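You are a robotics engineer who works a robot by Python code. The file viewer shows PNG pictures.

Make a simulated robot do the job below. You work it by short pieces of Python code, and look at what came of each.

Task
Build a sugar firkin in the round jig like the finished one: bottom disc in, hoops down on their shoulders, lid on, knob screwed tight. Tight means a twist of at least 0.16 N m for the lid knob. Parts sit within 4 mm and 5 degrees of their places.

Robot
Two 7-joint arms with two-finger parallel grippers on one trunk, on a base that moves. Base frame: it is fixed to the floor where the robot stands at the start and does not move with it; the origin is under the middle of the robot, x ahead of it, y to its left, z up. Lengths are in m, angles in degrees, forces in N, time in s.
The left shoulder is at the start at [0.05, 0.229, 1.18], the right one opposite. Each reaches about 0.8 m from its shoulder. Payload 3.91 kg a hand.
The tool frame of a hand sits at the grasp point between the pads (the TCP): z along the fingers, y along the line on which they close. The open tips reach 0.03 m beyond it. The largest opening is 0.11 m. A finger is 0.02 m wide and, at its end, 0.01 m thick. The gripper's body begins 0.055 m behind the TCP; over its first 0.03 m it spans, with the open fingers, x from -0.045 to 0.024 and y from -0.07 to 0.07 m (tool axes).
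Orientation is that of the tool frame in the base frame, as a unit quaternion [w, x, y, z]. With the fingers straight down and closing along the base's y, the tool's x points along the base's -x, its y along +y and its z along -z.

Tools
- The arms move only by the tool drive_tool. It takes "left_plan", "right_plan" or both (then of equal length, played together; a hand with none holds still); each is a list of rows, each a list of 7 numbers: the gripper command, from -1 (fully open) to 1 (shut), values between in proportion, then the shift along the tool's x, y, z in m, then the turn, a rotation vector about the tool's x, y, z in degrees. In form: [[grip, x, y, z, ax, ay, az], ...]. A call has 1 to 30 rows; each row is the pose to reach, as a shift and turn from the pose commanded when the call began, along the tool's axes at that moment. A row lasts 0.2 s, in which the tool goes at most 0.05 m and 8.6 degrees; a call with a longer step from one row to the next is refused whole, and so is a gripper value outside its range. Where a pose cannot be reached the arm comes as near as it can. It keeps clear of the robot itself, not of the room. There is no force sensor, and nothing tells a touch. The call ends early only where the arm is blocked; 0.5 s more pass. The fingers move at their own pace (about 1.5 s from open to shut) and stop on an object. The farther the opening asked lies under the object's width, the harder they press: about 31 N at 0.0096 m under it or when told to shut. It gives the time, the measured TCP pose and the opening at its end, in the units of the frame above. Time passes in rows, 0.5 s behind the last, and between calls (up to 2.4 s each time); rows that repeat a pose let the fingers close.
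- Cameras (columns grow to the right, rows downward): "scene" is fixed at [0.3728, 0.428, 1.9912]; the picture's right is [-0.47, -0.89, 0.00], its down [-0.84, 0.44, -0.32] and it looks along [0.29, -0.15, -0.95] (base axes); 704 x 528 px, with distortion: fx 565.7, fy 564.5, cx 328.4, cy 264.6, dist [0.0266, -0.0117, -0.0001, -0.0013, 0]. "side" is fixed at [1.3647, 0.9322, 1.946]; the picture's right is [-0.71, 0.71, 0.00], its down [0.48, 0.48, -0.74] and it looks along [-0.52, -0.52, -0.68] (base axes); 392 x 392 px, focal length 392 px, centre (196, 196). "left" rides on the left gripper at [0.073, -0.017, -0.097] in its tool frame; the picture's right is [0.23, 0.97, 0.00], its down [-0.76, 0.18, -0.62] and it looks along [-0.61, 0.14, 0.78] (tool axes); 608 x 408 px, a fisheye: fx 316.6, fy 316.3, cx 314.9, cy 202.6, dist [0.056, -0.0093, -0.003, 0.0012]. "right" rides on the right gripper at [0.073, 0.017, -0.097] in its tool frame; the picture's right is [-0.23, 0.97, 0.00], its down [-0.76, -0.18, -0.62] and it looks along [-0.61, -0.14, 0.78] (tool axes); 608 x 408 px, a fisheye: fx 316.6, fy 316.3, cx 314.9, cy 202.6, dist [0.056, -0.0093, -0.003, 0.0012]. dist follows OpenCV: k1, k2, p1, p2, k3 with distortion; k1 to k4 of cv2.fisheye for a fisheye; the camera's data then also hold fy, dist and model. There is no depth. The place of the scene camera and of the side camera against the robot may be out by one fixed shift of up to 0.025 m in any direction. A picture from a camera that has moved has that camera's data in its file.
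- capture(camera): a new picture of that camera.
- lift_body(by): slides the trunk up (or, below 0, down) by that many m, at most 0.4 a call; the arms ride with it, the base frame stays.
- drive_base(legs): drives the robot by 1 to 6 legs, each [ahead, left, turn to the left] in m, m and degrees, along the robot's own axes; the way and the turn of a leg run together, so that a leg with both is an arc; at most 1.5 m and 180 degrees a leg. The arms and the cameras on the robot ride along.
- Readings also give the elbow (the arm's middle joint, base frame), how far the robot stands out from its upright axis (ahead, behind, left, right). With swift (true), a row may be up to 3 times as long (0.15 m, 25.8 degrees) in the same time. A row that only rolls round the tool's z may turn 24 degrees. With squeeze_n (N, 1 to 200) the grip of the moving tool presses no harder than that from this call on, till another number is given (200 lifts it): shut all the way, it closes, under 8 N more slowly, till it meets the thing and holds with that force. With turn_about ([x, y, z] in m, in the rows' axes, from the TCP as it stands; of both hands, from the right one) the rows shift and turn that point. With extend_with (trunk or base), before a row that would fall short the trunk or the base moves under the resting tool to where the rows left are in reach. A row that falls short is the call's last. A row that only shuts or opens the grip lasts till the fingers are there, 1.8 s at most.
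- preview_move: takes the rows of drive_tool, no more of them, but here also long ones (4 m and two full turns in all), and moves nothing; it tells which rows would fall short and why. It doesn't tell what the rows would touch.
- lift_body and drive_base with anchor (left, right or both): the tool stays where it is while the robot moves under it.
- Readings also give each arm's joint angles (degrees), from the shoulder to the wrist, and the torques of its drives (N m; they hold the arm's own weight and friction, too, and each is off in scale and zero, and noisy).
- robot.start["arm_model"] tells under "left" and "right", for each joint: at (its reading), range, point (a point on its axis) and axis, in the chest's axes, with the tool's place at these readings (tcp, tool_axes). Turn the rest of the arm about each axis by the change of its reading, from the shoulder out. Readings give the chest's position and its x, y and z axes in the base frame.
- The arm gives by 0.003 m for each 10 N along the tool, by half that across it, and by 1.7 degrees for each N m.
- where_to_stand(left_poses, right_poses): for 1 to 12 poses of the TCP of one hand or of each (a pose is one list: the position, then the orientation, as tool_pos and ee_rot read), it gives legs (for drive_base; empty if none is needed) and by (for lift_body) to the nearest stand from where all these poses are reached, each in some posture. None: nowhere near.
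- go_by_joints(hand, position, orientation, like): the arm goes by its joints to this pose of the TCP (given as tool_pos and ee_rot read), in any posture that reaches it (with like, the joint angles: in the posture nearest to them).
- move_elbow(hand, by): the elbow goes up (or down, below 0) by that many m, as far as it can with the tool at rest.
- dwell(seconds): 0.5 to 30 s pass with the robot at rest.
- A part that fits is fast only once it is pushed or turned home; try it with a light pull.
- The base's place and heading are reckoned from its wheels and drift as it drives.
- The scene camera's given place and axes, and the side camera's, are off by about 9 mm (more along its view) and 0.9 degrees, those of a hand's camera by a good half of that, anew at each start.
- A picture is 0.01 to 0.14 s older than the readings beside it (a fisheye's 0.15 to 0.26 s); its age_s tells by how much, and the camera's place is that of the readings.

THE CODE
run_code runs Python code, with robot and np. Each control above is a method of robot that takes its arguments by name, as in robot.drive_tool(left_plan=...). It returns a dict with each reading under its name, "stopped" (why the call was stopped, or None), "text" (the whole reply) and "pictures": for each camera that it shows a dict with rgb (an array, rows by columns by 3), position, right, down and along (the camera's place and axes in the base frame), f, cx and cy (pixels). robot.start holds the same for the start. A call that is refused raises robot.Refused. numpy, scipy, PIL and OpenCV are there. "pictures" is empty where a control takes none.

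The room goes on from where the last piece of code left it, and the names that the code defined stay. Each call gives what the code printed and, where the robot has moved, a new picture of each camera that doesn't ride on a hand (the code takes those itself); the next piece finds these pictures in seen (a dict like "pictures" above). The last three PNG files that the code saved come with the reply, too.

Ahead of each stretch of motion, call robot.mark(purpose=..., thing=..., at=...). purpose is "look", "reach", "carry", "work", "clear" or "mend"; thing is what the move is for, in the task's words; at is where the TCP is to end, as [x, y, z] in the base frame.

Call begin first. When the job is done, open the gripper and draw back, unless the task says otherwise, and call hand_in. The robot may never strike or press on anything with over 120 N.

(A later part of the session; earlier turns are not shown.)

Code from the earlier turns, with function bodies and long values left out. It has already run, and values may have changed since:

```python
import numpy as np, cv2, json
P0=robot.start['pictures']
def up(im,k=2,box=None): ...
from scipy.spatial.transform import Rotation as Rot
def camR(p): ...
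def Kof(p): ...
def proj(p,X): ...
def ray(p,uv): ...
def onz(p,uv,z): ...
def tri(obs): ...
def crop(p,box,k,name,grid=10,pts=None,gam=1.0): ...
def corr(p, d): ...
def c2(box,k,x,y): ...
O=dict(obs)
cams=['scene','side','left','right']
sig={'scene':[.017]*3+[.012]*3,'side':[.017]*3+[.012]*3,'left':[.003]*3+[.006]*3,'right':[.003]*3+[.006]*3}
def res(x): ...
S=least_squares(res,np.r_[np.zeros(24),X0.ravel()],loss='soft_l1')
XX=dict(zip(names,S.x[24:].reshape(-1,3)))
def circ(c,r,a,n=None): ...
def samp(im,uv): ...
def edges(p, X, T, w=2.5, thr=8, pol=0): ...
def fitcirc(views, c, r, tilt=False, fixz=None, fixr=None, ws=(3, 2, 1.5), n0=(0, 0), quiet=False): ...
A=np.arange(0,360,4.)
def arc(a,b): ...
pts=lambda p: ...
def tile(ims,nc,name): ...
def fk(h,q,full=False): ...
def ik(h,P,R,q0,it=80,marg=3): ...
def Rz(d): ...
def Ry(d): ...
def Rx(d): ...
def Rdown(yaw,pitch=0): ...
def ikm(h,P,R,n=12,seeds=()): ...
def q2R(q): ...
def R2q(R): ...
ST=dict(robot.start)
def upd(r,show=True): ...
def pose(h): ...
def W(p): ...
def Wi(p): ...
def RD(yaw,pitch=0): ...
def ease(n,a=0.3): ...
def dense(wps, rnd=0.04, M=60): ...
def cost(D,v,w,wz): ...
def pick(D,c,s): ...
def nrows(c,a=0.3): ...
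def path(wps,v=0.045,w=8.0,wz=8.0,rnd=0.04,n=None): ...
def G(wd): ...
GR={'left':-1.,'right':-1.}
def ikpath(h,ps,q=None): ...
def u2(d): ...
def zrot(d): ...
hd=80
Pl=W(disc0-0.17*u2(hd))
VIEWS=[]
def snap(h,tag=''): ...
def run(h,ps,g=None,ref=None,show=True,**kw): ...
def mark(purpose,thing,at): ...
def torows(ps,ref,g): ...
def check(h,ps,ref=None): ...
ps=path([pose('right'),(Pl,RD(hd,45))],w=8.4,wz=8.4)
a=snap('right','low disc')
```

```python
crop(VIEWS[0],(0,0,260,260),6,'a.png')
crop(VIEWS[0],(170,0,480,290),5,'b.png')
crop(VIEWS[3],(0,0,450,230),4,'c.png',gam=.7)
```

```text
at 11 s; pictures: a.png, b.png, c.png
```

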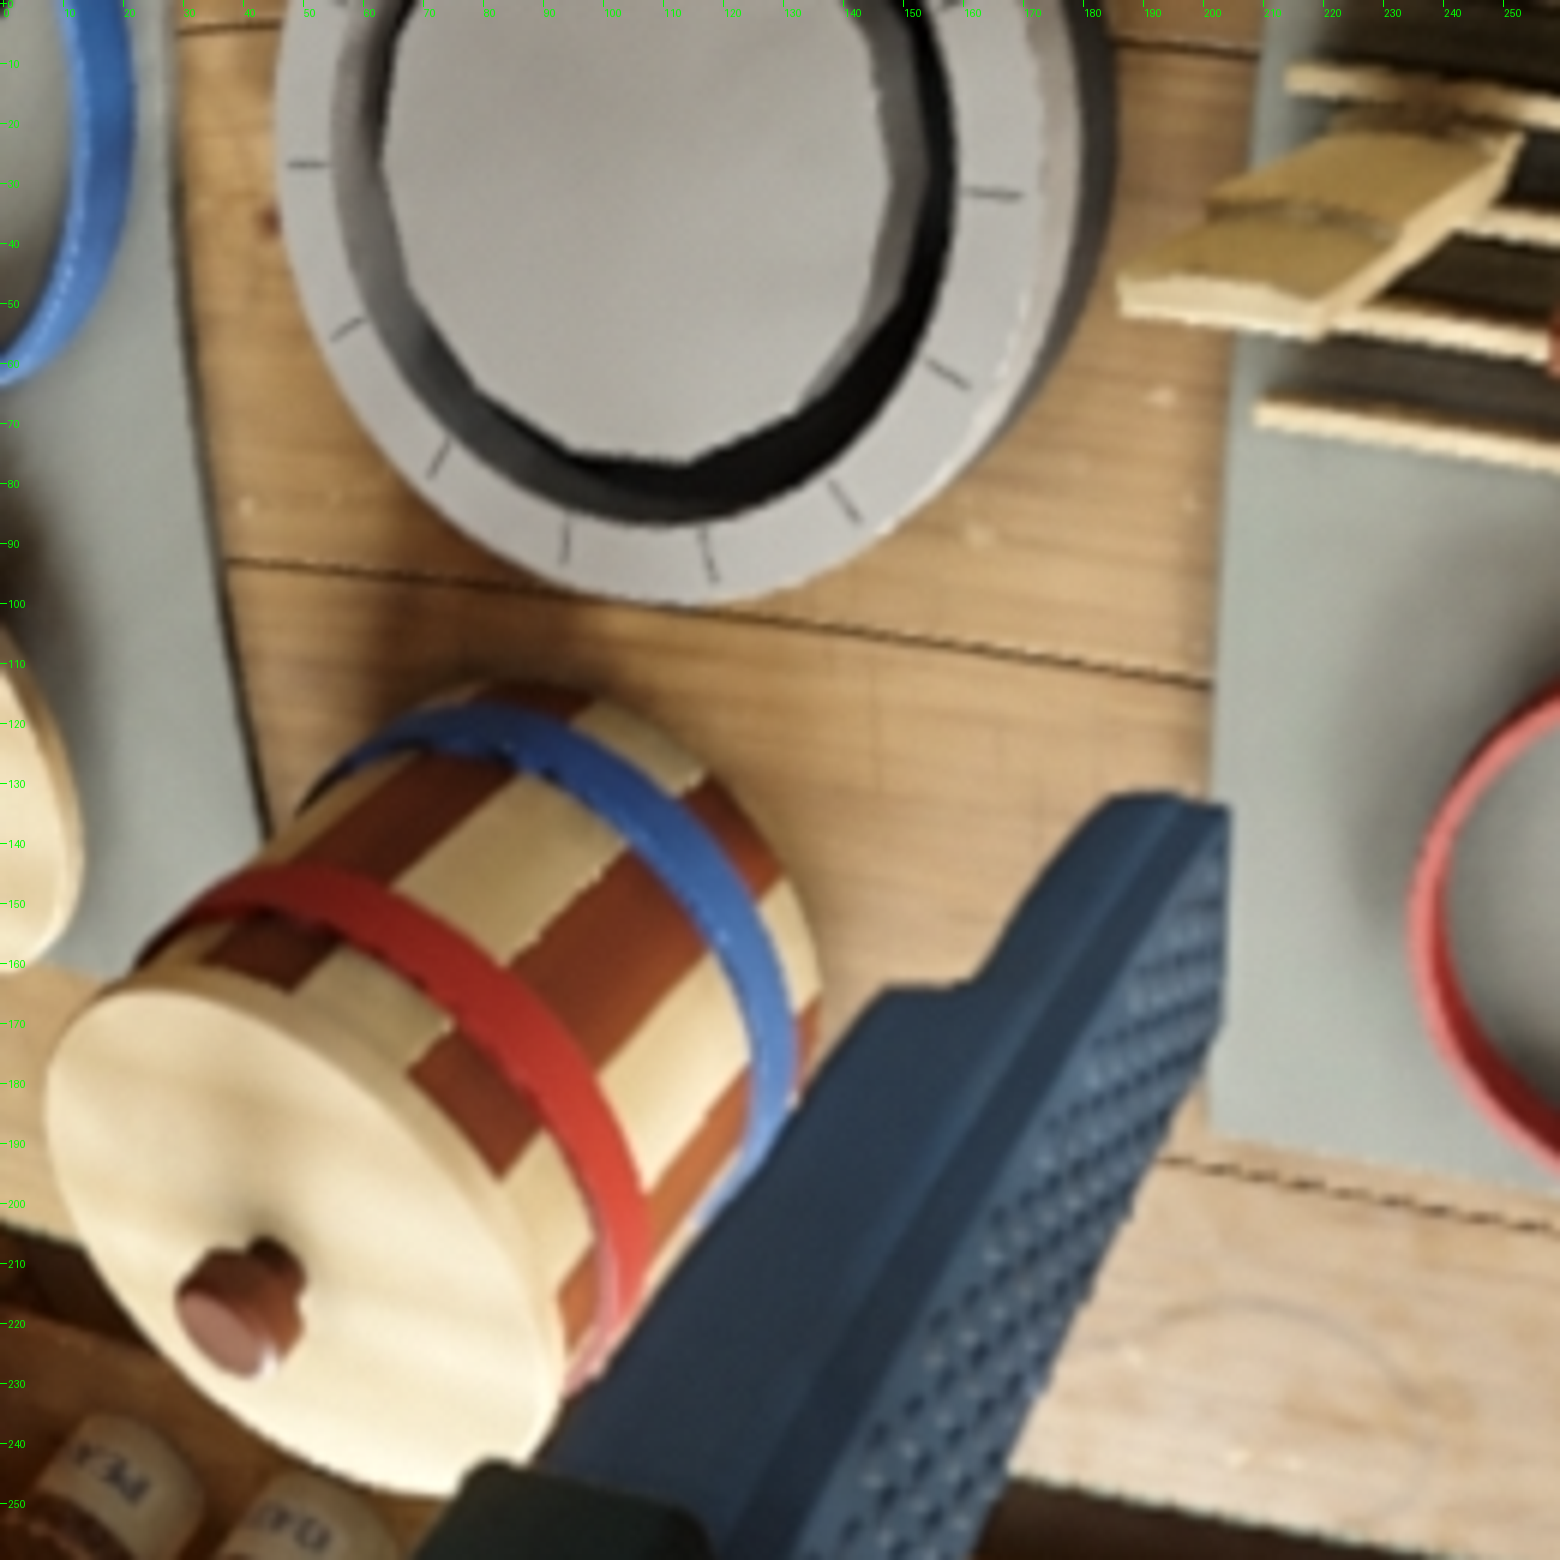

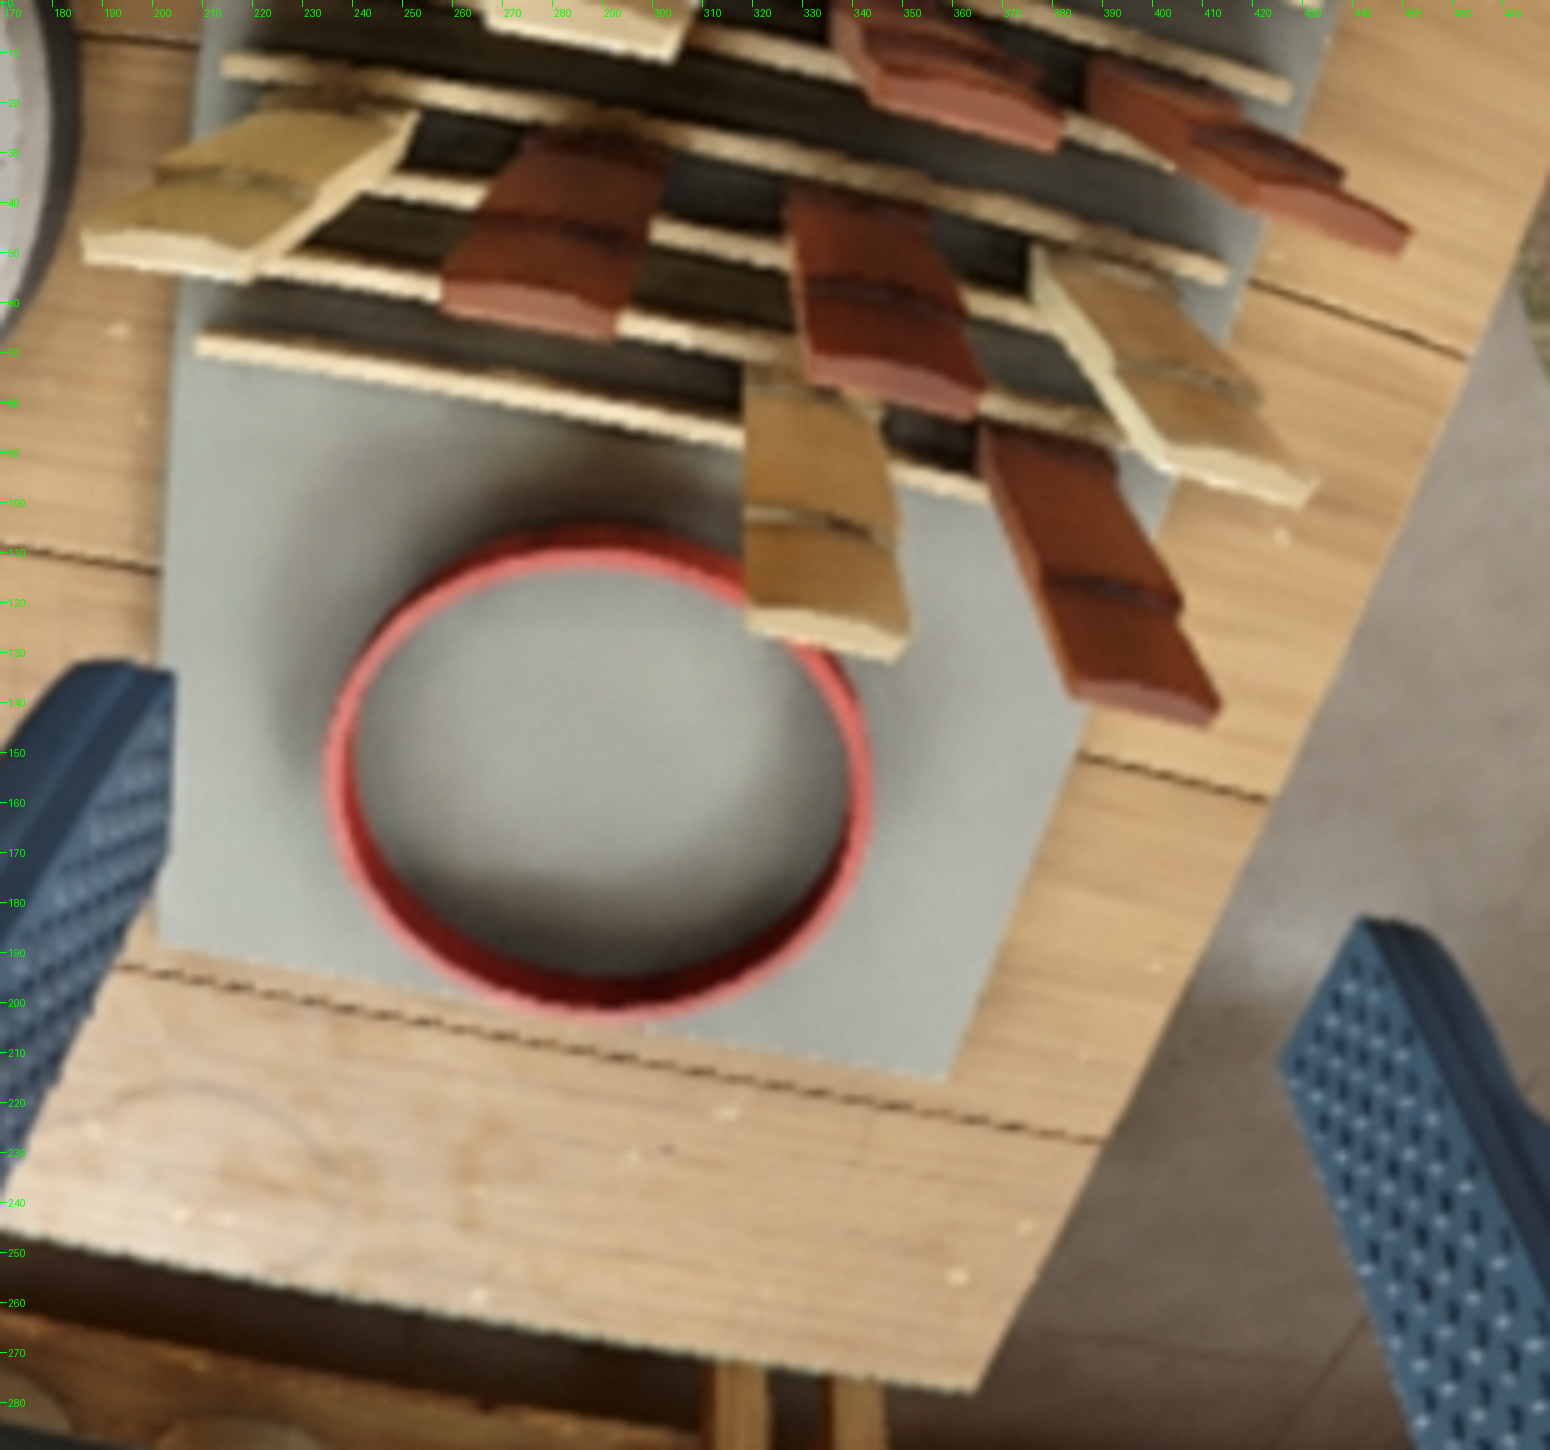

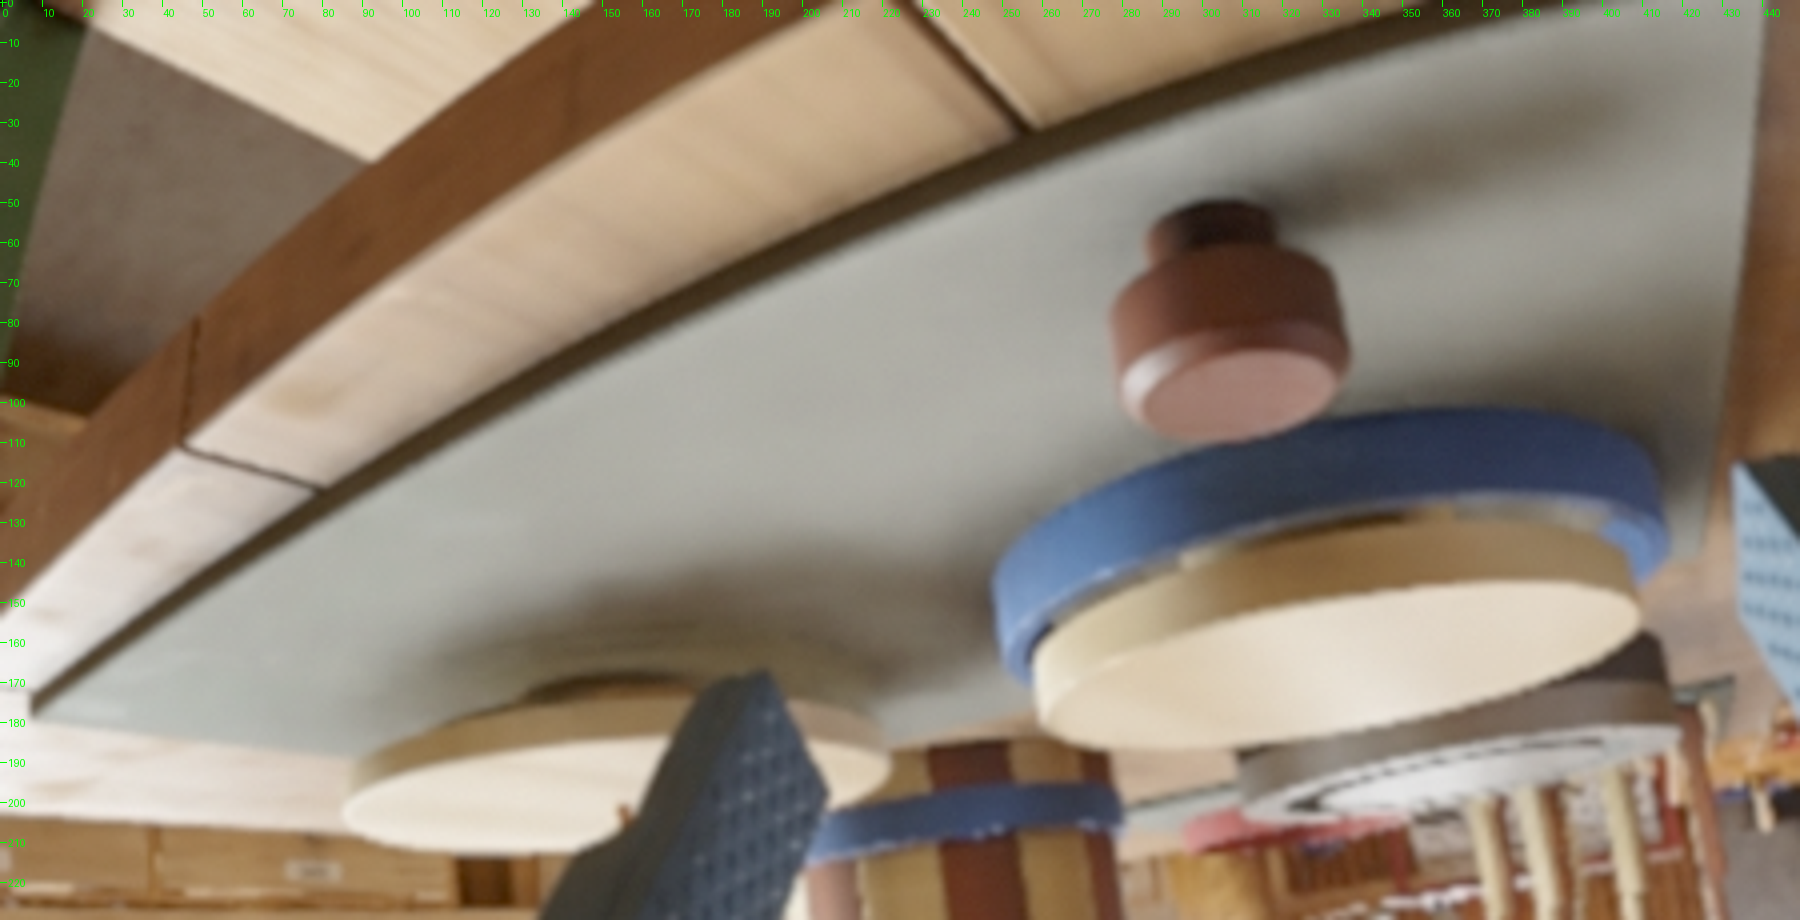

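```python
from scipy.sparse import lil_matrix, csr_matrix
import time
VW={}   # name -> picture
for c in cams: VW[c+'0']=dict(P0[c],cam=c,epoch=0 if c in('left','right') else None)
for n,p in zip(['L1','R1','R2','R3'],VIEWS): VW[n]=dict(p,epoch=None)
PAR={};PRI={}
def par(n,v,s=None,mu=None):
    PAR[n]=np.array(v,float)
    if s is not None: PRI[n]=(np.array(v if mu is None else mu,float),np.array(s,float))
for i,c in enumerate(cams): par('cam_'+c,S.x[6*i:6*i+6],sig[c],np.zeros(6))
par('ep0',[0,0,0],[.008,.008,.015])
def addview(n,p=None):
    if p is not None: VW[n]=dict(p,epoch=None)
    if VW[n]['cam'] in('left','right'): par('v_'+n,np.zeros(6),[.0005]*3+[.0015]*3)
for n in VW: addview(n)
def vblocks(n):
    p=VW[n];b=['cam_'+p['cam']]
    if 'v_'+n in PAR: b.append('v_'+n)
    if p['epoch'] is not None: b.append('ep%d'%p['epoch'])
    return b
def cv(n,Pm=None):
    Pm=Pm or PAR;p=VW[n];d=Pm['cam_'+p['cam']]
    if 'v_'+n in Pm: d=d+Pm['v_'+n]
    q=corr(p,d)
    if p['epoch'] is not None:
        e=Pm['ep%d'%p['epoch']];R=Rz(np.degrees(e[2]))
        q['position']=R@(q['position']-[.3,.1,0])+[.3+e[0],.1+e[1],0]
        for k in('right','down','along'): q[k]=R@q[k]
    return q
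TERMS={}  # key -> (view or None, blocks, fn(cam,Pm))
def addpt(name,view,uv,s=.5):
    uv=np.array(uv,float)
    TERMS[('p',name,view)]=(view,['p_'+name],lambda c,Pm:(proj(c,Pm['p_'+name])[0]-uv)/s)
def solve(it=6,fixed=(),keys=None,verbose=True):
    T=[TERMS[k] for k in (keys or TERMS)]
    used=set()
    for v,b,f in T: used|=set(b)|set(vblocks(v) if v else [])
    names=[n for n in PAR if n in used and n not in fixed];off={};N=0
    for n in names: off[n]=N;N+=len(PAR[n])
    for k in range(it):
        H=np.zeros((N,N));g=np.zeros(N);allr=[];cache={}
        for v in set(t[0] for t in T if t[0]):
            cache[v]=cv(v)
            for b in vblocks(v):
                if b in off:
                    for j in range(len(PAR[b])):
                        Pm=dict(PAR);x=PAR[b].copy();x[j]+=1e-6;Pm[b]=x;cache[v,b,j]=cv(v,Pm)
        for v,bl,f in T:
            c=cache.get(v);r=np.atleast_1d(f(c,PAR));cols=[];Js=[]
            if not len(r): continue
            for b in (vblocks(v) if v else []):
                if b in off:
                    for j in range(len(PAR[b])): cols.append(off[b]+j);Js.append((f(cache[v,b,j],PAR)-r)/1e-6)
            for b in bl:
                if b in off:
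                    for j in range(len(PAR[b])):
                        x=PAR[b];y=x.copy();y[j]+=1e-6;PAR[b]=y;cols.append(off[b]+j);Js.append((f(c,PAR)-r)/1e-6);PAR[b]=x
            if not cols: continue
            Jm=np.array(Js).reshape(len(cols),-1).T;w=1/np.sqrt(1+(r/1.5)**2) if v else np.ones(len(r))
            H[np.ix_(cols,cols)]+=Jm.T@(Jm*w[:,None]);g[cols]+=Jm.T@(w*r);allr.append(r)
        for n in names:
            sl=np.arange(off[n],off[n]+len(PAR[n]))
            if n in PRI: mu,s=PRI[n];H[sl,sl]+=1/s**2;g[sl]+=(PAR[n]-mu)/s**2
            else: H[sl,sl]+=1/0.05**2*.01
        dx=-np.linalg.solve(H,g)
        for n in names: PAR[n]=PAR[n]+dx[off[n]:off[n]+len(PAR[n])]
        if abs(dx).max()<2e-5: break
    Cv=np.sqrt(np.diag(np.linalg.inv(H)));global SD
    SD={n:Cv[off[n]:off[n]+len(PAR[n])] for n in names}
    if verbose: r=np.concatenate(allr);print('iters',k+1,'n',len(r),'med',np.median(abs(r)).round(2),'rms',np.sqrt(np.mean(r**2)).round(2))
for k,o in O.items():
    if k in('knot2','T_nl','T_nr'): continue
    par('p_'+k,XX[k])
    for c,uv in o.items(): addpt(k,c+'0',uv,.6)
new={'R1':[((30,0),5,{'MR1':(967,207),'MR2':(217,501),'MR4':(1321,1241),'knot':(1222,624),'spot':(1182,173),'spot2':(1328,54),'spot3':(1227,865)}),
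           ((280,0),5,{'s10':(1340,298),'s20':(1313,518),'s11':(1567,285),'s21':(1533,492),'ML3':(1482,912),'ML4':(896,1043),'spot2':(78,54),'spot4':(793,909)})],
 'R2':[((0,0),4,{'MR2':(1481,404),'knot':(376,416),'spot':(572,728),'spot2':(531,800),'spot3':(263,172),'ML1':(290,958)})],
 'R3':[((0,0),4,{'MR3':(32,716),'MR1':(1700,548),'ML1':(1733,680)})],
 'L1':[((170,0),5,{'s20':(168,255),'s21':(530,308),'s22':(893,382),'s23':(1238,476),'s32':(828,632),'s33':(1146,700),'s12':(968,112),'s13':(1337,222),'ML3':(948,1080),'ML4':(158,941)}),
       ((0,0),6,{'fknob':(222,1333),'spot3':(248,507),'spot4':(978,535),'spot5':(1160,396)})],
 'scene0':[((230,40),5,{'spot2':(995,1140),'spot3':(768,613),'spot4':(150,858)})]}
tmp={}
for v,L in new.items():
    for b,k,d in L:
        for n,xy in d.items():
            uv=c2(b,k,*xy);tmp.setdefault(n,[]).append((v,uv))
for n,L in tmp.items():
    if n=='spot5': continue
    if 'p_'+n not in PAR: par('p_'+n,onz(cv(L[0][0]),L[0][1],0.859)[0])
    for v,uv in L: addpt(n,v,uv,.7)
par('zs',[1.018]);par('zm',[.863])
for n in list(PAR):
    if n.startswith('p_s') and 'spot' not in n: TERMS['z',n]=(None,[n,'zs'],lambda c,Pm,n=n:np.array([(Pm[n][2]-Pm['zs'][0])/.0003]))
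    if n.startswith('p_M'): TERMS['z',n]=(None,[n,'zm'],lambda c,Pm,n=n:np.array([(Pm[n][2]-Pm['zm'][0])/.0003]))
t0=time.time();solve(10);print(time.time()-t0)
def report(th=2.5):
    for k,(v,b,f) in TERMS.items():
        if v:
            r=f(cv(v),PAR)
            if len(r) and np.median(abs(r))>th*(.6 if len(r)>2 else 1): print('bad',k,np.round(r[:6],1))
report()
for n in PAR:
    if n[:2]!='p_' and n in SD: print(n,PAR[n],SD[n])
```

```text
iters 9 n 234 med 0.31 rms 5.01
1.5207676887512207
bad ('p', 'spot4', 'L1') [ 0.5 72.9]
bad ('p', 'spot4', 'scene0') [22.6 -0.2]
cam_scene [ 0.0048  0.0023 -0.0111 -0.0004  0.0038  0.0068] [0.0042 0.004  0.0044 0.0034 0.0034 0.003 ]
cam_side [-0.0015 -0.0044 -0.005   0.0008 -0.004   0.0032] [0.0065 0.0063 0.0058 0.0044 0.0043 0.0033]
cam_left [-0.0019 -0.0018 -0.0026  0.0039 -0.0083 -0.0012] [0.0019 0.0019 0.0017 0.0028 0.003  0.0028]
cam_right [ 0.0019  0.0005  0.002  -0.0103  0.0036  0.0098] [0.0014 0.0016 0.0016 0.0024 0.0028 0.0022]
ep0 [ 0.0007  0.0006 -0.0065] [0.0015 0.0016 0.0025]
v_left0 [-0.     -0.      0.0001  0.0004  0.0001 -0.    ] [0.0005 0.0005 0.0005 0.0014 0.0014 0.0014]
v_right0 [-0.      0.0001 -0.0001 -0.0004  0.      0.    ] [0.0005 0.0005 0.0005 0.0013 0.0013 0.0014]
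v_L1 [-0.     -0.     -0.0001 -0.0001 -0.0006 -0.    ] [0.0005 0.0005 0.0005 0.0014 0.0014 0.0014]
v_R1 [ 0.0001 -0.      0.0001  0.0004 -0.0002  0.0005] [0.0005 0.0005 0.0005 0.0013 0.0013 0.0013]
v_R2 [ 0.     -0.      0.0001 -0.0001  0.0004 -0.0007] [0.0005 0.0005 0.0005 0.0014 0.0014 0.0014]
v_R3 [-0.0001 -0.      0.     -0.0006  0.0001  0.0008] [0.0005 0.0005 0.0005 0.0014 0.0013 0.0014]
zs [1.0209] [0.0018]
zm [0.8677] [0.0018]
at 11 s; pictures: none, as the robot has not moved
```

```python
for k in list(TERMS):
    if len(k)>1 and k[1]=='spot4': del TERMS[k]
def gmask(p,uv):
    # True where the own gripper does not hide the pixel
    if p['cam'] not in('left','right'): 
        return (uv[:,0]>3)&(uv[:,1]>3)&(uv[:,0]<p['rgb'].shape[1]-4)&(uv[:,1]<p['rgb'].shape[0]-4)
    w=p.get('w',.11);m=np.zeros((408,608),np.uint8)
    P,R=(p['tcp'],p['R']) if 'tcp' in p else (np.array(robot.start[p['cam']+'_tool_pos']),q2R(robot.start[p['cam']+'_ee_rot']))
    for s in(1,-1):
        for z0,z1,t in((-.06,.012,.019),(0,.032,.011)):
            X=np.array([[x,s*(w/2+y),z] for x in(-.011,.011) for y in(-.001,t) for z in np.linspace(z0,z1,5)])
            cv2.fillConvexPoly(m,cv2.convexHull(proj(p,P+X@R.T).astype(np.int32)),1)
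    poly=[(0,240),(110,240),(110,268),(300,300),(608,305),(608,408),(0,408)] if p['cam']=='left' else [(0,290),(300,280),(520,240),(530,220),(608,220),(608,408),(0,408)]
    cv2.fillPoly(m,[np.array(poly,np.int32)],1);m=cv2.dilate(m,np.ones((9,9),np.uint8))
    ins=(uv[:,0]>3)&(uv[:,1]>3)&(uv[:,0]<604)&(uv[:,1]<404);ii=np.clip(uv.round().astype(int),0,[607,407])
    return ins&(m[ii[:,1],ii[:,0]]==0)
DR={}
def addcurve(key,view,blocks,fn,t,w=2.,s=.6,thr=8,pol=0,valley=False):
    c=cv(view);t=np.array(t,float)
    X=fn(PAR,t);T=fn(PAR,t+1e-3)-X;T/=np.linalg.norm(T,axis=1,keepdims=True)
    u=proj(c,X);ok0=gmask(VW[view],u)
    if valley:
        tt=proj(c,X+1e-4*T)-u;tt/=np.linalg.norm(tt,axis=1,keepdims=True);n=np.c_[tt[:,1],-tt[:,0]];ss=np.arange(-w-1.5,w+1.51,.25)
        v=sum(samp(c['rgb'],u[:,None]+n[:,None]*ss[None,:,None]+tt[:,None]*o).mean(2) for o in(-1.5,-.75,0,.75,1.5))/5
        d=(v[:,12:]+v[:,:-12])/2-v[:,6:-6];s2=ss[6:-6];i=d.argmax(1);ok=(i>0)&(i<len(s2)-1)&(d.max(1)>thr)
        i=np.clip(i,1,len(s2)-2);k=np.arange(len(u));a,b,cc=d[k,i-1],d[k,i],d[k,i+1]
        e=u+n*(s2[i]+.125*(a-cc)/np.minimum(a-2*b+cc,-1e-9))[:,None]
    else: e,n,ok=edges(c,X,T,w,thr,pol)
    ok&=ok0;t,e,n=t[ok],e[ok],n[ok];DR[key,view]=e
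    if len(t)<3: TERMS.pop(('c',key,view),None);return 0
    TERMS['c',key,view]=(view,blocks,lambda c,Pm:((proj(c,fn(Pm,t))-e)*n).sum(1)/s);return len(t)
def cfn(cn,zn,rn): return lambda Pm,t:circ([Pm[cn][0],Pm[cn][1],Pm[zn][0]],Pm[rn][0],t)
def bear(view,cn):
    d=PAR[cn]-cv(view)['position'][:2];return np.degrees(np.arctan2(d[1],d[0]))
def addcirc(view,cn,zn,rn,part='all',w=2.,half=70,step=6.,excl=(),**kw):
    b=bear(view,cn);t={'all':np.arange(0,360,step),'far':b+np.arange(-half,half+1,step),'near':b+180+np.arange(-half,half+1,step)}[part] if isinstance(part,str) else np.arange(part[0],part[1],step)
    X=cfn(cn,zn,rn)(PAR,t);c=cv(view)['position'];keep=np.ones(len(t),bool)
    for (xy,z0,z1,r) in excl:
        for z in np.linspace(z0,z1,6):
            k=(z-c[2])/(X[:,2]-c[2]);Y=c+(X-c)*k[:,None];keep&=~((np.linalg.norm(Y[:,:2]-xy,axis=1)<r)&(k<1.0))
    if keep.sum()<3: return 0
    return addcurve((cn,zn,rn),view,[cn,zn,rn],cfn(cn,zn,rn),t[keep],w,**kw)
def corefn(Pm,t):
    k=np.floor(t);a=Pm['jph'][0]+(k+.5)*2*np.pi/14;ap=Pm['jap'][0];l=(t-k-.5)*2*ap*np.tan(np.pi/14)
    return np.c_[Pm['jig'][0]+ap*np.cos(a)-l*np.sin(a),Pm['jig'][1]+ap*np.sin(a)+l*np.cos(a),np.full(len(t),Pm['jzc'][0])]
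def markfn(Pm,t):
    k=np.floor(t);a=Pm['jph'][0]+k*2*np.pi/14;r=.090+(t-k)*.016
    return np.c_[Pm['jig'][0]+r*np.cos(a),Pm['jig'][1]+r*np.sin(a),np.full(len(t),Pm['jz'][0]+.0003)]
def addjig(v,w,excl=(),core=True):
    addcirc(v,'jig','jz','jri','all',w,excl=excl);addcirc(v,'jig','jz','jro','far',w,excl=excl)
    if core: addcurve('core',v,['jig','jph','jap','jzc'],corefn,[k+f for k in range(14) for f in(.25,.5,.75)],w)
    addcurve('marks',v,['jig','jph','jz'],markfn,[k+f for k in range(14) for f in(.35,.65)],w,s=.4,thr=5,valley=True)
# initial values from R1
c=cv('R1');pp=onz(c,[c2((280,0),5,*q) for q in[(494,143),(441,797),(121,420),(805,440)]],0.907)
jc=pp.mean(0)[:2];print(jc,np.degrees(np.arctan2(*(pp[1]-pp[0])[1::-1])))
ph=np.arctan2(*(pp[1]-pp[0])[1::-1])
xx=fitcirc([(cv(v),A) for v in('R1','scene0','side0')],(0.716,0.163,0.907),0.088,ws=(5,3,2,1.5))
par('jig',xx[:2]);par('jz',[xx[2]]);par('jzc',[xx[2]]);par('jri',[xx[3]]);par('jro',[.109]);par('jap',[.0705]);par('jph',[ph])
xx=fitcirc([(cv('R2'),A),(cv('scene0'),arc(-130,30)),(cv('R3'),A),(cv('R1'),arc(-140,0))],(0.767,-0.166,0.917),0.0697,ws=(6,4,3,2,1.5))
par('disc',xx[:2]);par('dz',[xx[2]]);par('dzb',[xx[2]-.012]);par('dr',[xx[3]])
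xx=fitcirc([(cv('scene0'),arc(-100,70)),(cv('side0'),arc(170,310)),(cv('R1'),arc(0,100))],(0.985,-0.12,0.903),0.084,ws=(4,3,2,1.5))
par('lid',xx[:2]);par('lz',[xx[2]]);par('lzb',[xx[2]-.010]);par('lr',[xx[3]])
xx=fitcirc([(cv('scene0'),A),(cv('side0'),arc(170,310)),(cv('L1'),A)],(0.972,0.152,1.021),0.084,ws=(4,3,2,1.5))
par('fin',xx[:2]);par('fz',[xx[2]])
for w in(3,2,1.5):
    for v in('scene0','side0','left0','right0','L1','R1','R2'): addjig(v,w)
    for v in('scene0','side0','left0','right0','R1','R2','R3'):
        addcirc(v,'disc','dz','dr','far' if v!='R3' else 'all',w);addcirc(v,'disc','dzb','dr','near',w,half=55)
    for v in('scene0','side0','R1','R3'):
        addcirc(v,'lid','lz','lr','far' if v!='R3' else 'all',w);addcirc(v,'lid','lzb','lr','near',w,half=55)
    for v in('scene0','side0','L1'): addcirc(v,'fin','fz','lr','far',w)
    solve(4)
report()
def showp(L=None):
    for n in L or PAR:
        if n[:2] not in('p_','v_') or L: print(n,PAR[n],SD.get(n))
showp()
def drawv(v,box,k,name=None,gam=1,extra=[]): return crop(VW[v],box,k,name,grid=20,gam=gam,pts=[e for (kk,vv),e in DR.items() if vv==v]+extra)
tile([drawv('R1',(60,0,470,290),2.2),drawv('R2',(0,0,410,290),2.2),drawv('R3',(40,20,450,310),2.2),drawv('L1',(0,0,410,290),2.2)],2,'a.png')
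```

```text
[0.7034 0.163 ] 0.562838047980755
[0.714  0.1629 0.9065 0.0878] [-0.  0.] n 266 med 0.13
[ 0.7652 -0.1663  0.917   0.0689] [0. 0.] n 243 med 0.25
[ 0.9816 -0.1211  0.9012  0.0839] [-0.  0.] n 105 med 0.12
[0.9703 0.1521 1.0228 0.0828] [-0.  0.] n 205 med 0.2
iters 4 n 1483 med 0.28 rms 0.78
iters 4 n 1487 med 0.26 rms 0.56
iters 3 n 1483 med 0.24 rms 0.42
cam_scene [ 0.0027  0.0034 -0.0067  0.0014  0.0063  0.0056] [0.0027 0.0026 0.0033 0.0021 0.0022 0.002 ]
cam_side [ 0.0012 -0.0064 -0.0007 -0.0001 -0.0066  0.0018] [0.0043 0.003  0.0044 0.002  0.0029 0.0018]
cam_left [-0.0026 -0.0027 -0.0016  0.0038 -0.01    0.0003] [0.0014 0.0016 0.0013 0.0017 0.002  0.002 ]
cam_right [ 0.0018  0.0007  0.0027 -0.0092  0.0032  0.0071] [0.0007 0.0011 0.0012 0.0012 0.0018 0.0015]
ep0 [ 0.0025  0.0003 -0.0038] [0.0011 0.0012 0.0018]
zs [1.0212] [0.0013]
zm [0.8683] [0.0013]
jig [0.7141 0.1622] [0.0007 0.0007]
jz [0.9071] [0.0012]
jzc [0.9071] [0.0012]
jri [0.0875] [0.0002]
jro [0.1084] [0.0003]
jap [0.0703] [0.0002]
jph [0.0077] [0.0021]
disc [ 0.7654 -0.1663] [0.0004 0.0005]
dz [0.9168] [0.0012]
dzb [0.9049] [0.0012]
dr [0.0692] [0.0002]
lid [ 0.982  -0.1213] [0.0008 0.0008]
lz [0.9021] [0.0012]
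lzb [0.8924] [0.0012]
lr [0.0833] [0.0003]
fin [0.9696 0.1511] [0.0011 0.001 ]
fz [1.0217] [0.0014]
at 11 s; pictures: a.png
```

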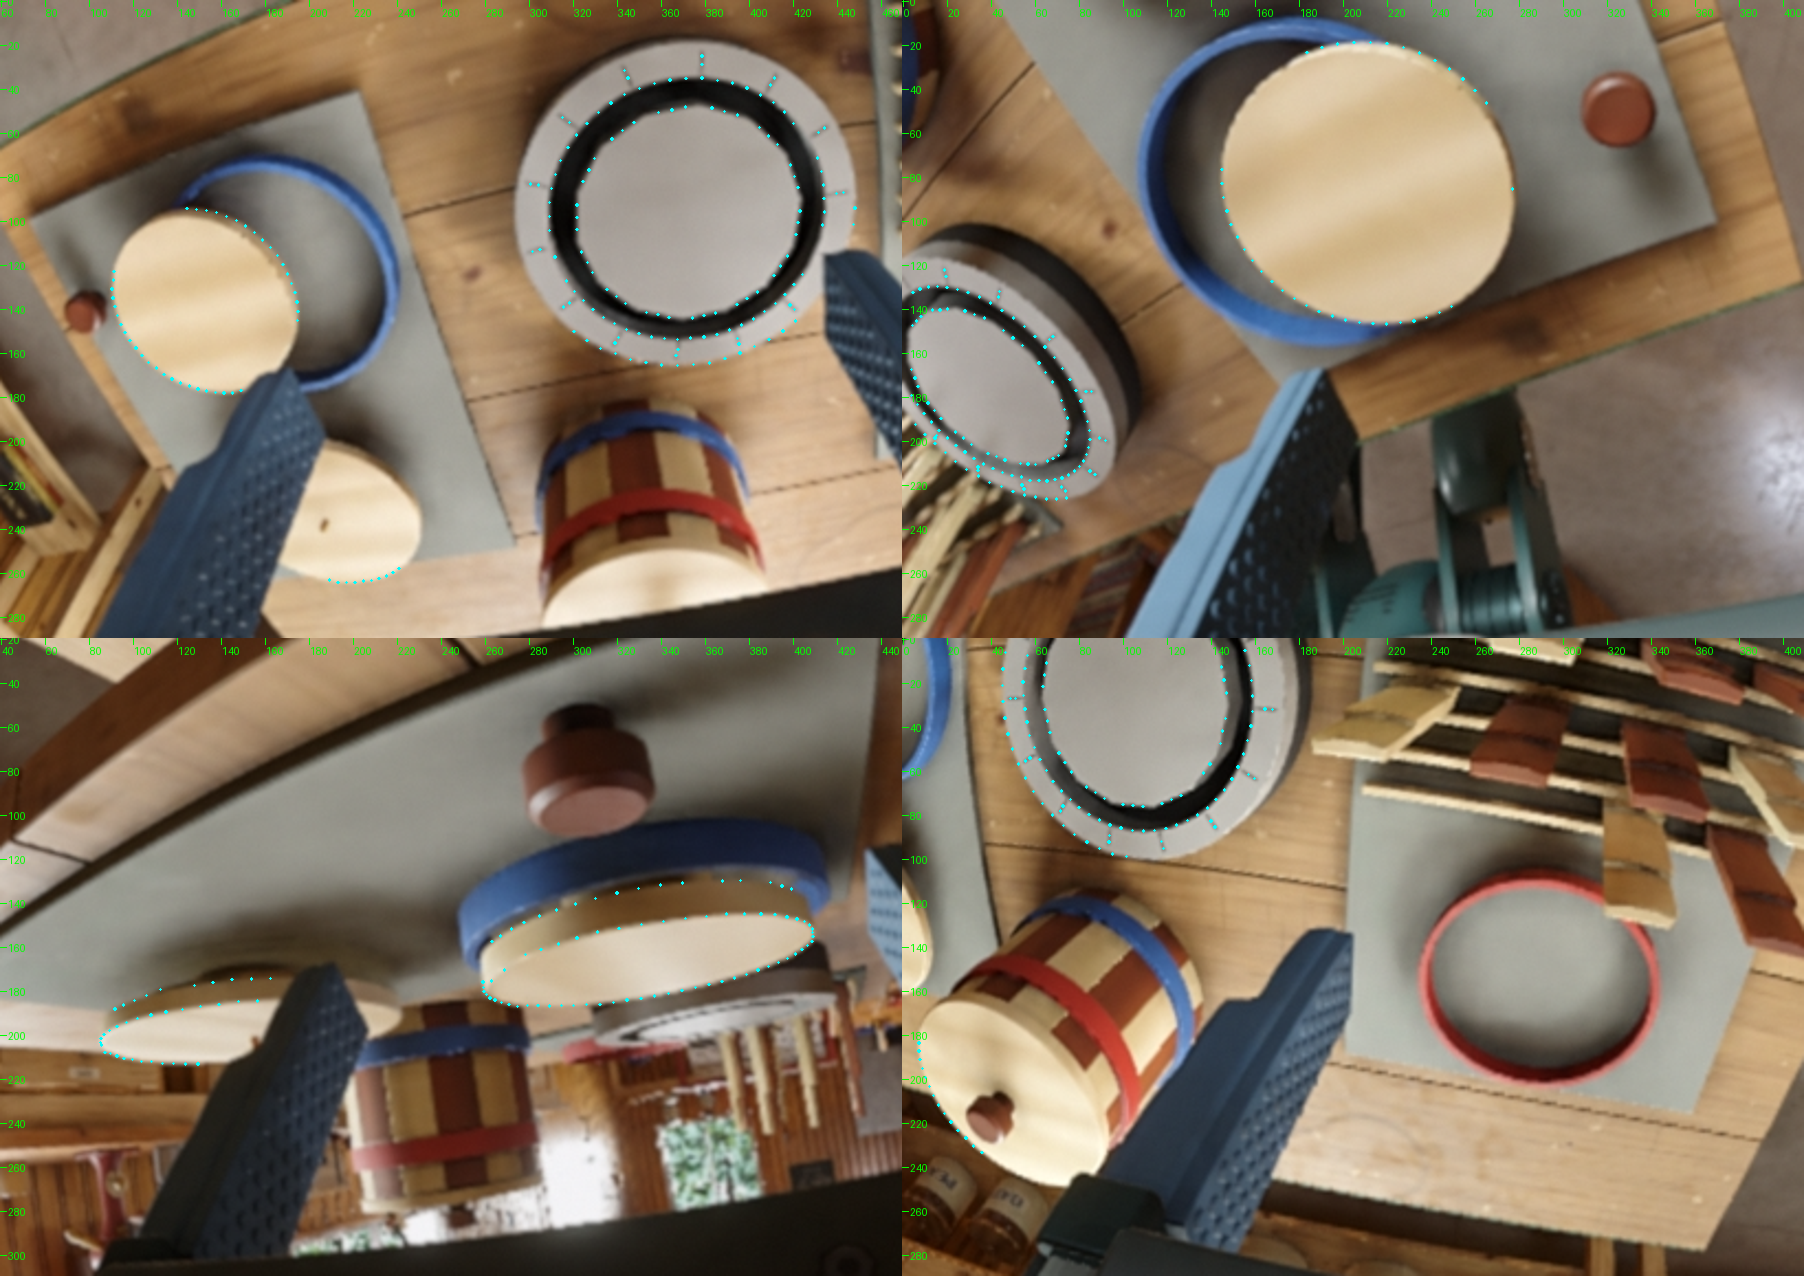

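```python
def axdist(c,uv,xy):
    d=ray(c,uv)[0];o=c['position'];t=(np.array(xy)-o[:2])@d[:2]/(d[:2]@d[:2]);X=o+t*d
    return float(np.cross(d[:2]/np.linalg.norm(d[:2]),X[:2]-xy)),float(X[2])
c=cv('R3')
for q in[(1183,562),(1455,513)]: print('disc hub',axdist(c,c2((0,0),4,*q),PAR['disc']))
for q in[(530,693),(570,679),(630,673),(690,680)]:
    X=onz(c,c2((0,0),4,*q),PAR['zm'][0])[0];print('lid hub',np.linalg.norm(X[:2]-PAR['lid']))
# hoops
for nm,c0,r0,vs in[('blue',(0.763,-0.120),0.0915,('R1','R2','scene0','side0','left0','right0','R3')),('red',(0.8085,0.487),0.0865,('L1','scene0','side0','R1'))]:
    par(nm,c0);par(nm+'z',[.888]);par(nm+'ro',[r0]);par(nm+'ri',[r0-.006])
    ex=[(PAR['disc'],.904,.918,.073)]+[(PAR['p_'+k][:2],.88,1.025,.022) for k in('s32','s33','s22','s20')]
    for w in(4,3,2,1.5):
        for v in vs:
            addcirc(v,nm,nm+'z',nm+'ro','far',w,excl=ex,half=60);addcirc(v,nm,'zm',nm+'ro','near',w,excl=ex,half=60)
            if v!='R3': addcirc(v,nm,nm+'z',nm+'ri','near',min(w,2),excl=ex,half=50);addcirc(v,nm,'zm',nm+'ri','far',w,excl=ex,half=50)
        solve(3,keys=[k for k in TERMS if k[0]=='c' and k[1][0]==nm],fixed=[n for n in PAR if not n.startswith(nm)],verbose=False)
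solve(3);report();showp(['blue','bluez','bluero','blueri','red','redz','redro','redri','zm','dz','dzb','lz','jz'])
# knob
kn=tri([(cv('R2'),c2((0,0),4,1302,203)),(cv('R3'),c2((0,0),4,1238,395))]);print('knob',kn)
xx=fitcirc([(cv('R3'),A),(cv('R2'),A)],kn[0],0.013,ws=(3,2,1.5));kc=xx[:2]
for q in[(1112,320),(1350,345),(1146,240),(1279,228),(1120,375),(1338,305)]: print(axdist(c,c2((0,0),4,*q),kc))
tile([drawv('R1',(60,0,470,290),2.2),drawv('R2',(0,0,410,290),2.2),drawv('R3',(40,20,450,310),2.2),drawv('L1',(0,0,410,290),2.2)],2,'a.png')
```

```text
disc hub (-0.03141488588871057, 0.8827501344720758)
disc hub (0.033254355347071565, 0.8830709508951299)
lid hub 0.026696207652249452
lid hub 0.024484366826929158
lid hub 0.023792067274979373
lid hub 0.026346263815043874
iters 3 n 1909 med 0.28 rms 0.56
bad ('c', ('red', 'zm', 'redro'), 'side0') [ 1.8  1.8 -1.3  1.7  1.5  1.7]
blue [ 0.7613 -0.1194] [0.0004 0.0005]
bluez [0.8877] [0.0012]
bluero [0.0865] [0.0003]
blueri [0.086] [0.0004]
red [0.8102 0.483 ] [0.0013 0.0015]
redz [0.8907] [0.0013]
redro [0.0814] [0.0003]
redri [0.0832] [0.0003]
zm [0.8688] [0.0012]
dz [0.9169] [0.0012]
dzb [0.905] [0.0012]
lz [0.9022] [0.0012]
jz [0.9075] [0.0012]
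knob (array([ 0.7734, -0.2849,  0.8979]), [0.0013, 0.0013])
[ 0.7723 -0.285   0.8992  0.0143] [0. 0.] n 147 med 0.25
(-0.016047767486857812, 0.8833344828431707)
(0.01704141213669809, 0.8942762661317433)
(-0.009340673806426716, 0.8701539369212884)
(0.010445801309725741, 0.8722863072723559)
(-0.016054724006761424, 0.8925099964607008)
(0.01655686894614319, 0.88749770331673)
at 11 s; pictures: a.png
```

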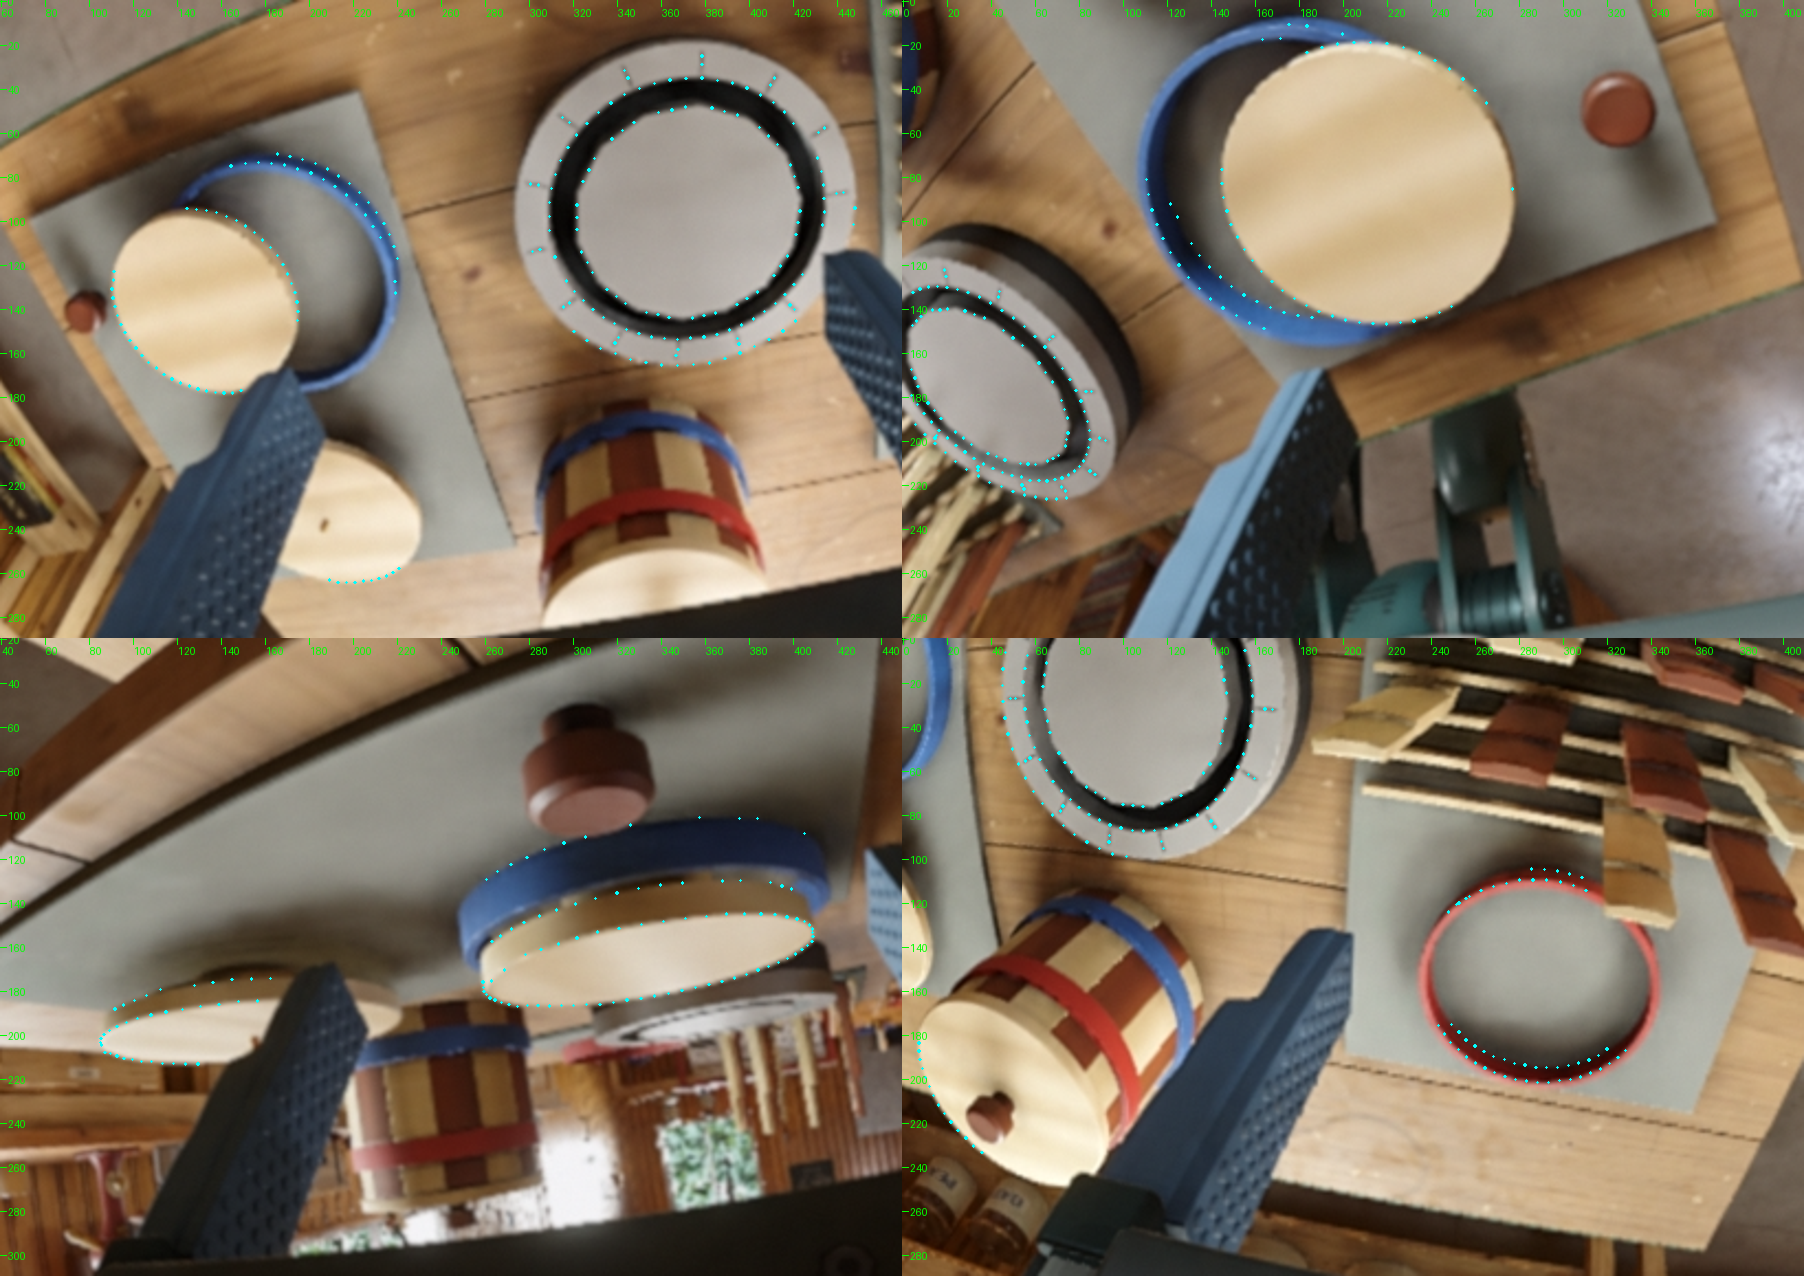

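```python
for k in list(TERMS):
    if k[0]=='c' and k[1][0] in('blue','red'): del TERMS[k]
for k in list(DR):
    if k[0][0] in('blue','red'): del DR[k]
def chroma(p,nm):
    im=p['rgb'].astype(float)+8
    f=(im[...,2]-im[...,0])/im.sum(2) if nm=='blue' else (im[...,0]-im[...,1])/im.sum(2)
    f=np.clip(f,-.03 if nm=='blue' else .02,.12 if nm=='blue' else .17)
    return np.repeat(((f+.05)*1000)[...,None],3,2)
def addhoop(v,nm,w,ex=()):
    keep=VW[v]['rgb'];VW[v]['rgb']=chroma(VW[v],nm)
    addcirc(v,nm,nm+'z',nm+'ro','far',w,excl=ex,half=70,thr=25);addcirc(v,nm,'zm',nm+'ro','near',w,excl=ex,half=70,thr=25)
    if v!='R3': addcirc(v,nm,nm+'z',nm+'ri','near',w,excl=ex,half=55,thr=25);addcirc(v,nm,'zm',nm+'ri','far',w,excl=ex,half=55,thr=25)
    VW[v]['rgb']=keep
for nm,c0,r0,vs in[('blue',(0.7615,-0.120),0.092,('R1','R2','scene0','side0','left0','right0','R3')),('red',(0.809,0.484),0.087,('L1','scene0','side0','R1'))]:
    par(nm,c0);par(nm+'z',[.8865]);par(nm+'ro',[r0]);par(nm+'ri',[r0-.006])
    ex=[(PAR['disc'],.904,.918,.073)]+[(PAR['p_'+k][:2],.88,1.025,.022) for k in('s32','s33','s22','s20')]
    for w in(2.5,2,1.5):
        for v in vs: addhoop(v,nm,w,ex)
        solve(3,keys=[k for k in TERMS if k[0]=='c' and k[1][0]==nm],fixed=[n for n in PAR if not n.startswith(nm)],verbose=False)
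showp(['blue','bluez','bluero','blueri','red','redz','redro','redri'])
HO={k:TERMS.pop(k) for k in list(TERMS) if k[0]=='c' and k[1][0] in('blue','red')}
solve(3)
tile([drawv('R1',(60,0,470,290),2.2),drawv('R2',(0,0,410,290),2.2),drawv('R3',(40,20,450,310),2.2),drawv('L1',(0,0,410,290),2.2)],2,'a.png')
print('shelf leg',Wi(onz(cv('scene0'),(655,162),0.0)[0]),Wi(onz(cv('scene0'),(475,12),0.0)[0]))
for n in('jig','disc','lid','blue','red','fin'): print(n,Wi([*PAR[n],0]))
sh=0.11
def Wi2(p): return Wi(p)+[0,sh,0]
ch=np.array([0,0,1.18])
for nm,p,hd in[('left',Wi2([*PAR['disc'],.937])+[0,.077,0],-90),('left',Wi2([*PAR['disc'],1.12])+[0,.11,0],-90),('left',Wi2([*PAR['jig'],.937])+[0,.077,0],-90),('right',Wi2([*PAR['disc'],.937])-[0,.077,0],90),('right',Wi2([*PAR['jig'],.937])-[0,.077,0],90)]:
    q,e=ik(nm,p-ch,Rdown(hd),[95,10,-90,80,100,-90,0] if nm=='left' else ST['right_joint angles']);print(nm,p,q.round(0),round(e,4),fk(nm,q,True)[3][3]+ch)
```

```text
blue [ 0.7637 -0.1206] None
bluez [0.893] None
bluero [0.09] None
blueri [0.0846] None
red [0.8115 0.483 ] [0.0001 0.0001]
redz [0.8911] [0.0004]
redro [0.0855] [0.0002]
redri [0.0793] [0.0002]
iters 3 n 1483 med 0.24 rms 0.42
shelf leg [ 0.1376 -1.3591  0.    ] [ 1.1243 -1.3655  0.    ]
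jig [0.4457 0.0165 0.    ]
disc [ 0.4188 -0.3148  0.    ]
lid [ 0.6399 -0.3217  0.    ]
blue [ 0.4279 -0.27    0.    ]
red [0.6153 0.3057 0.    ]
fin [ 0.6915 -0.0539  0.    ]
left [ 0.4188 -0.1278  0.937 ] [ 88.  -9. -97.  72.  90. -83.  -9.] 0.0 [0.3532 0.1629 1.1659]
left [ 0.4188 -0.0948  1.12  ] [105.  -3. -84.  75. 103. -98. -10.] 0.0 [0.3475 0.1932 1.262 ]
left [0.4457 0.2035 0.937 ] [ 88.  48. -97. 106.  86. -82. -32.] 0.0 [0.2726 0.4455 1.1704]
right [ 0.4188 -0.2818  0.937 ] [ 104.   60. -117.  112.  -89.   74.  140.] 0.0 [ 0.2175 -0.4886  1.2118]
right [0.4457 0.0495 0.937 ] [ 102.    1. -115.   82.  -74.   68.  165.] 0.0 [ 0.3554 -0.2161  1.2352]
at 11 s; pictures: a.png
```

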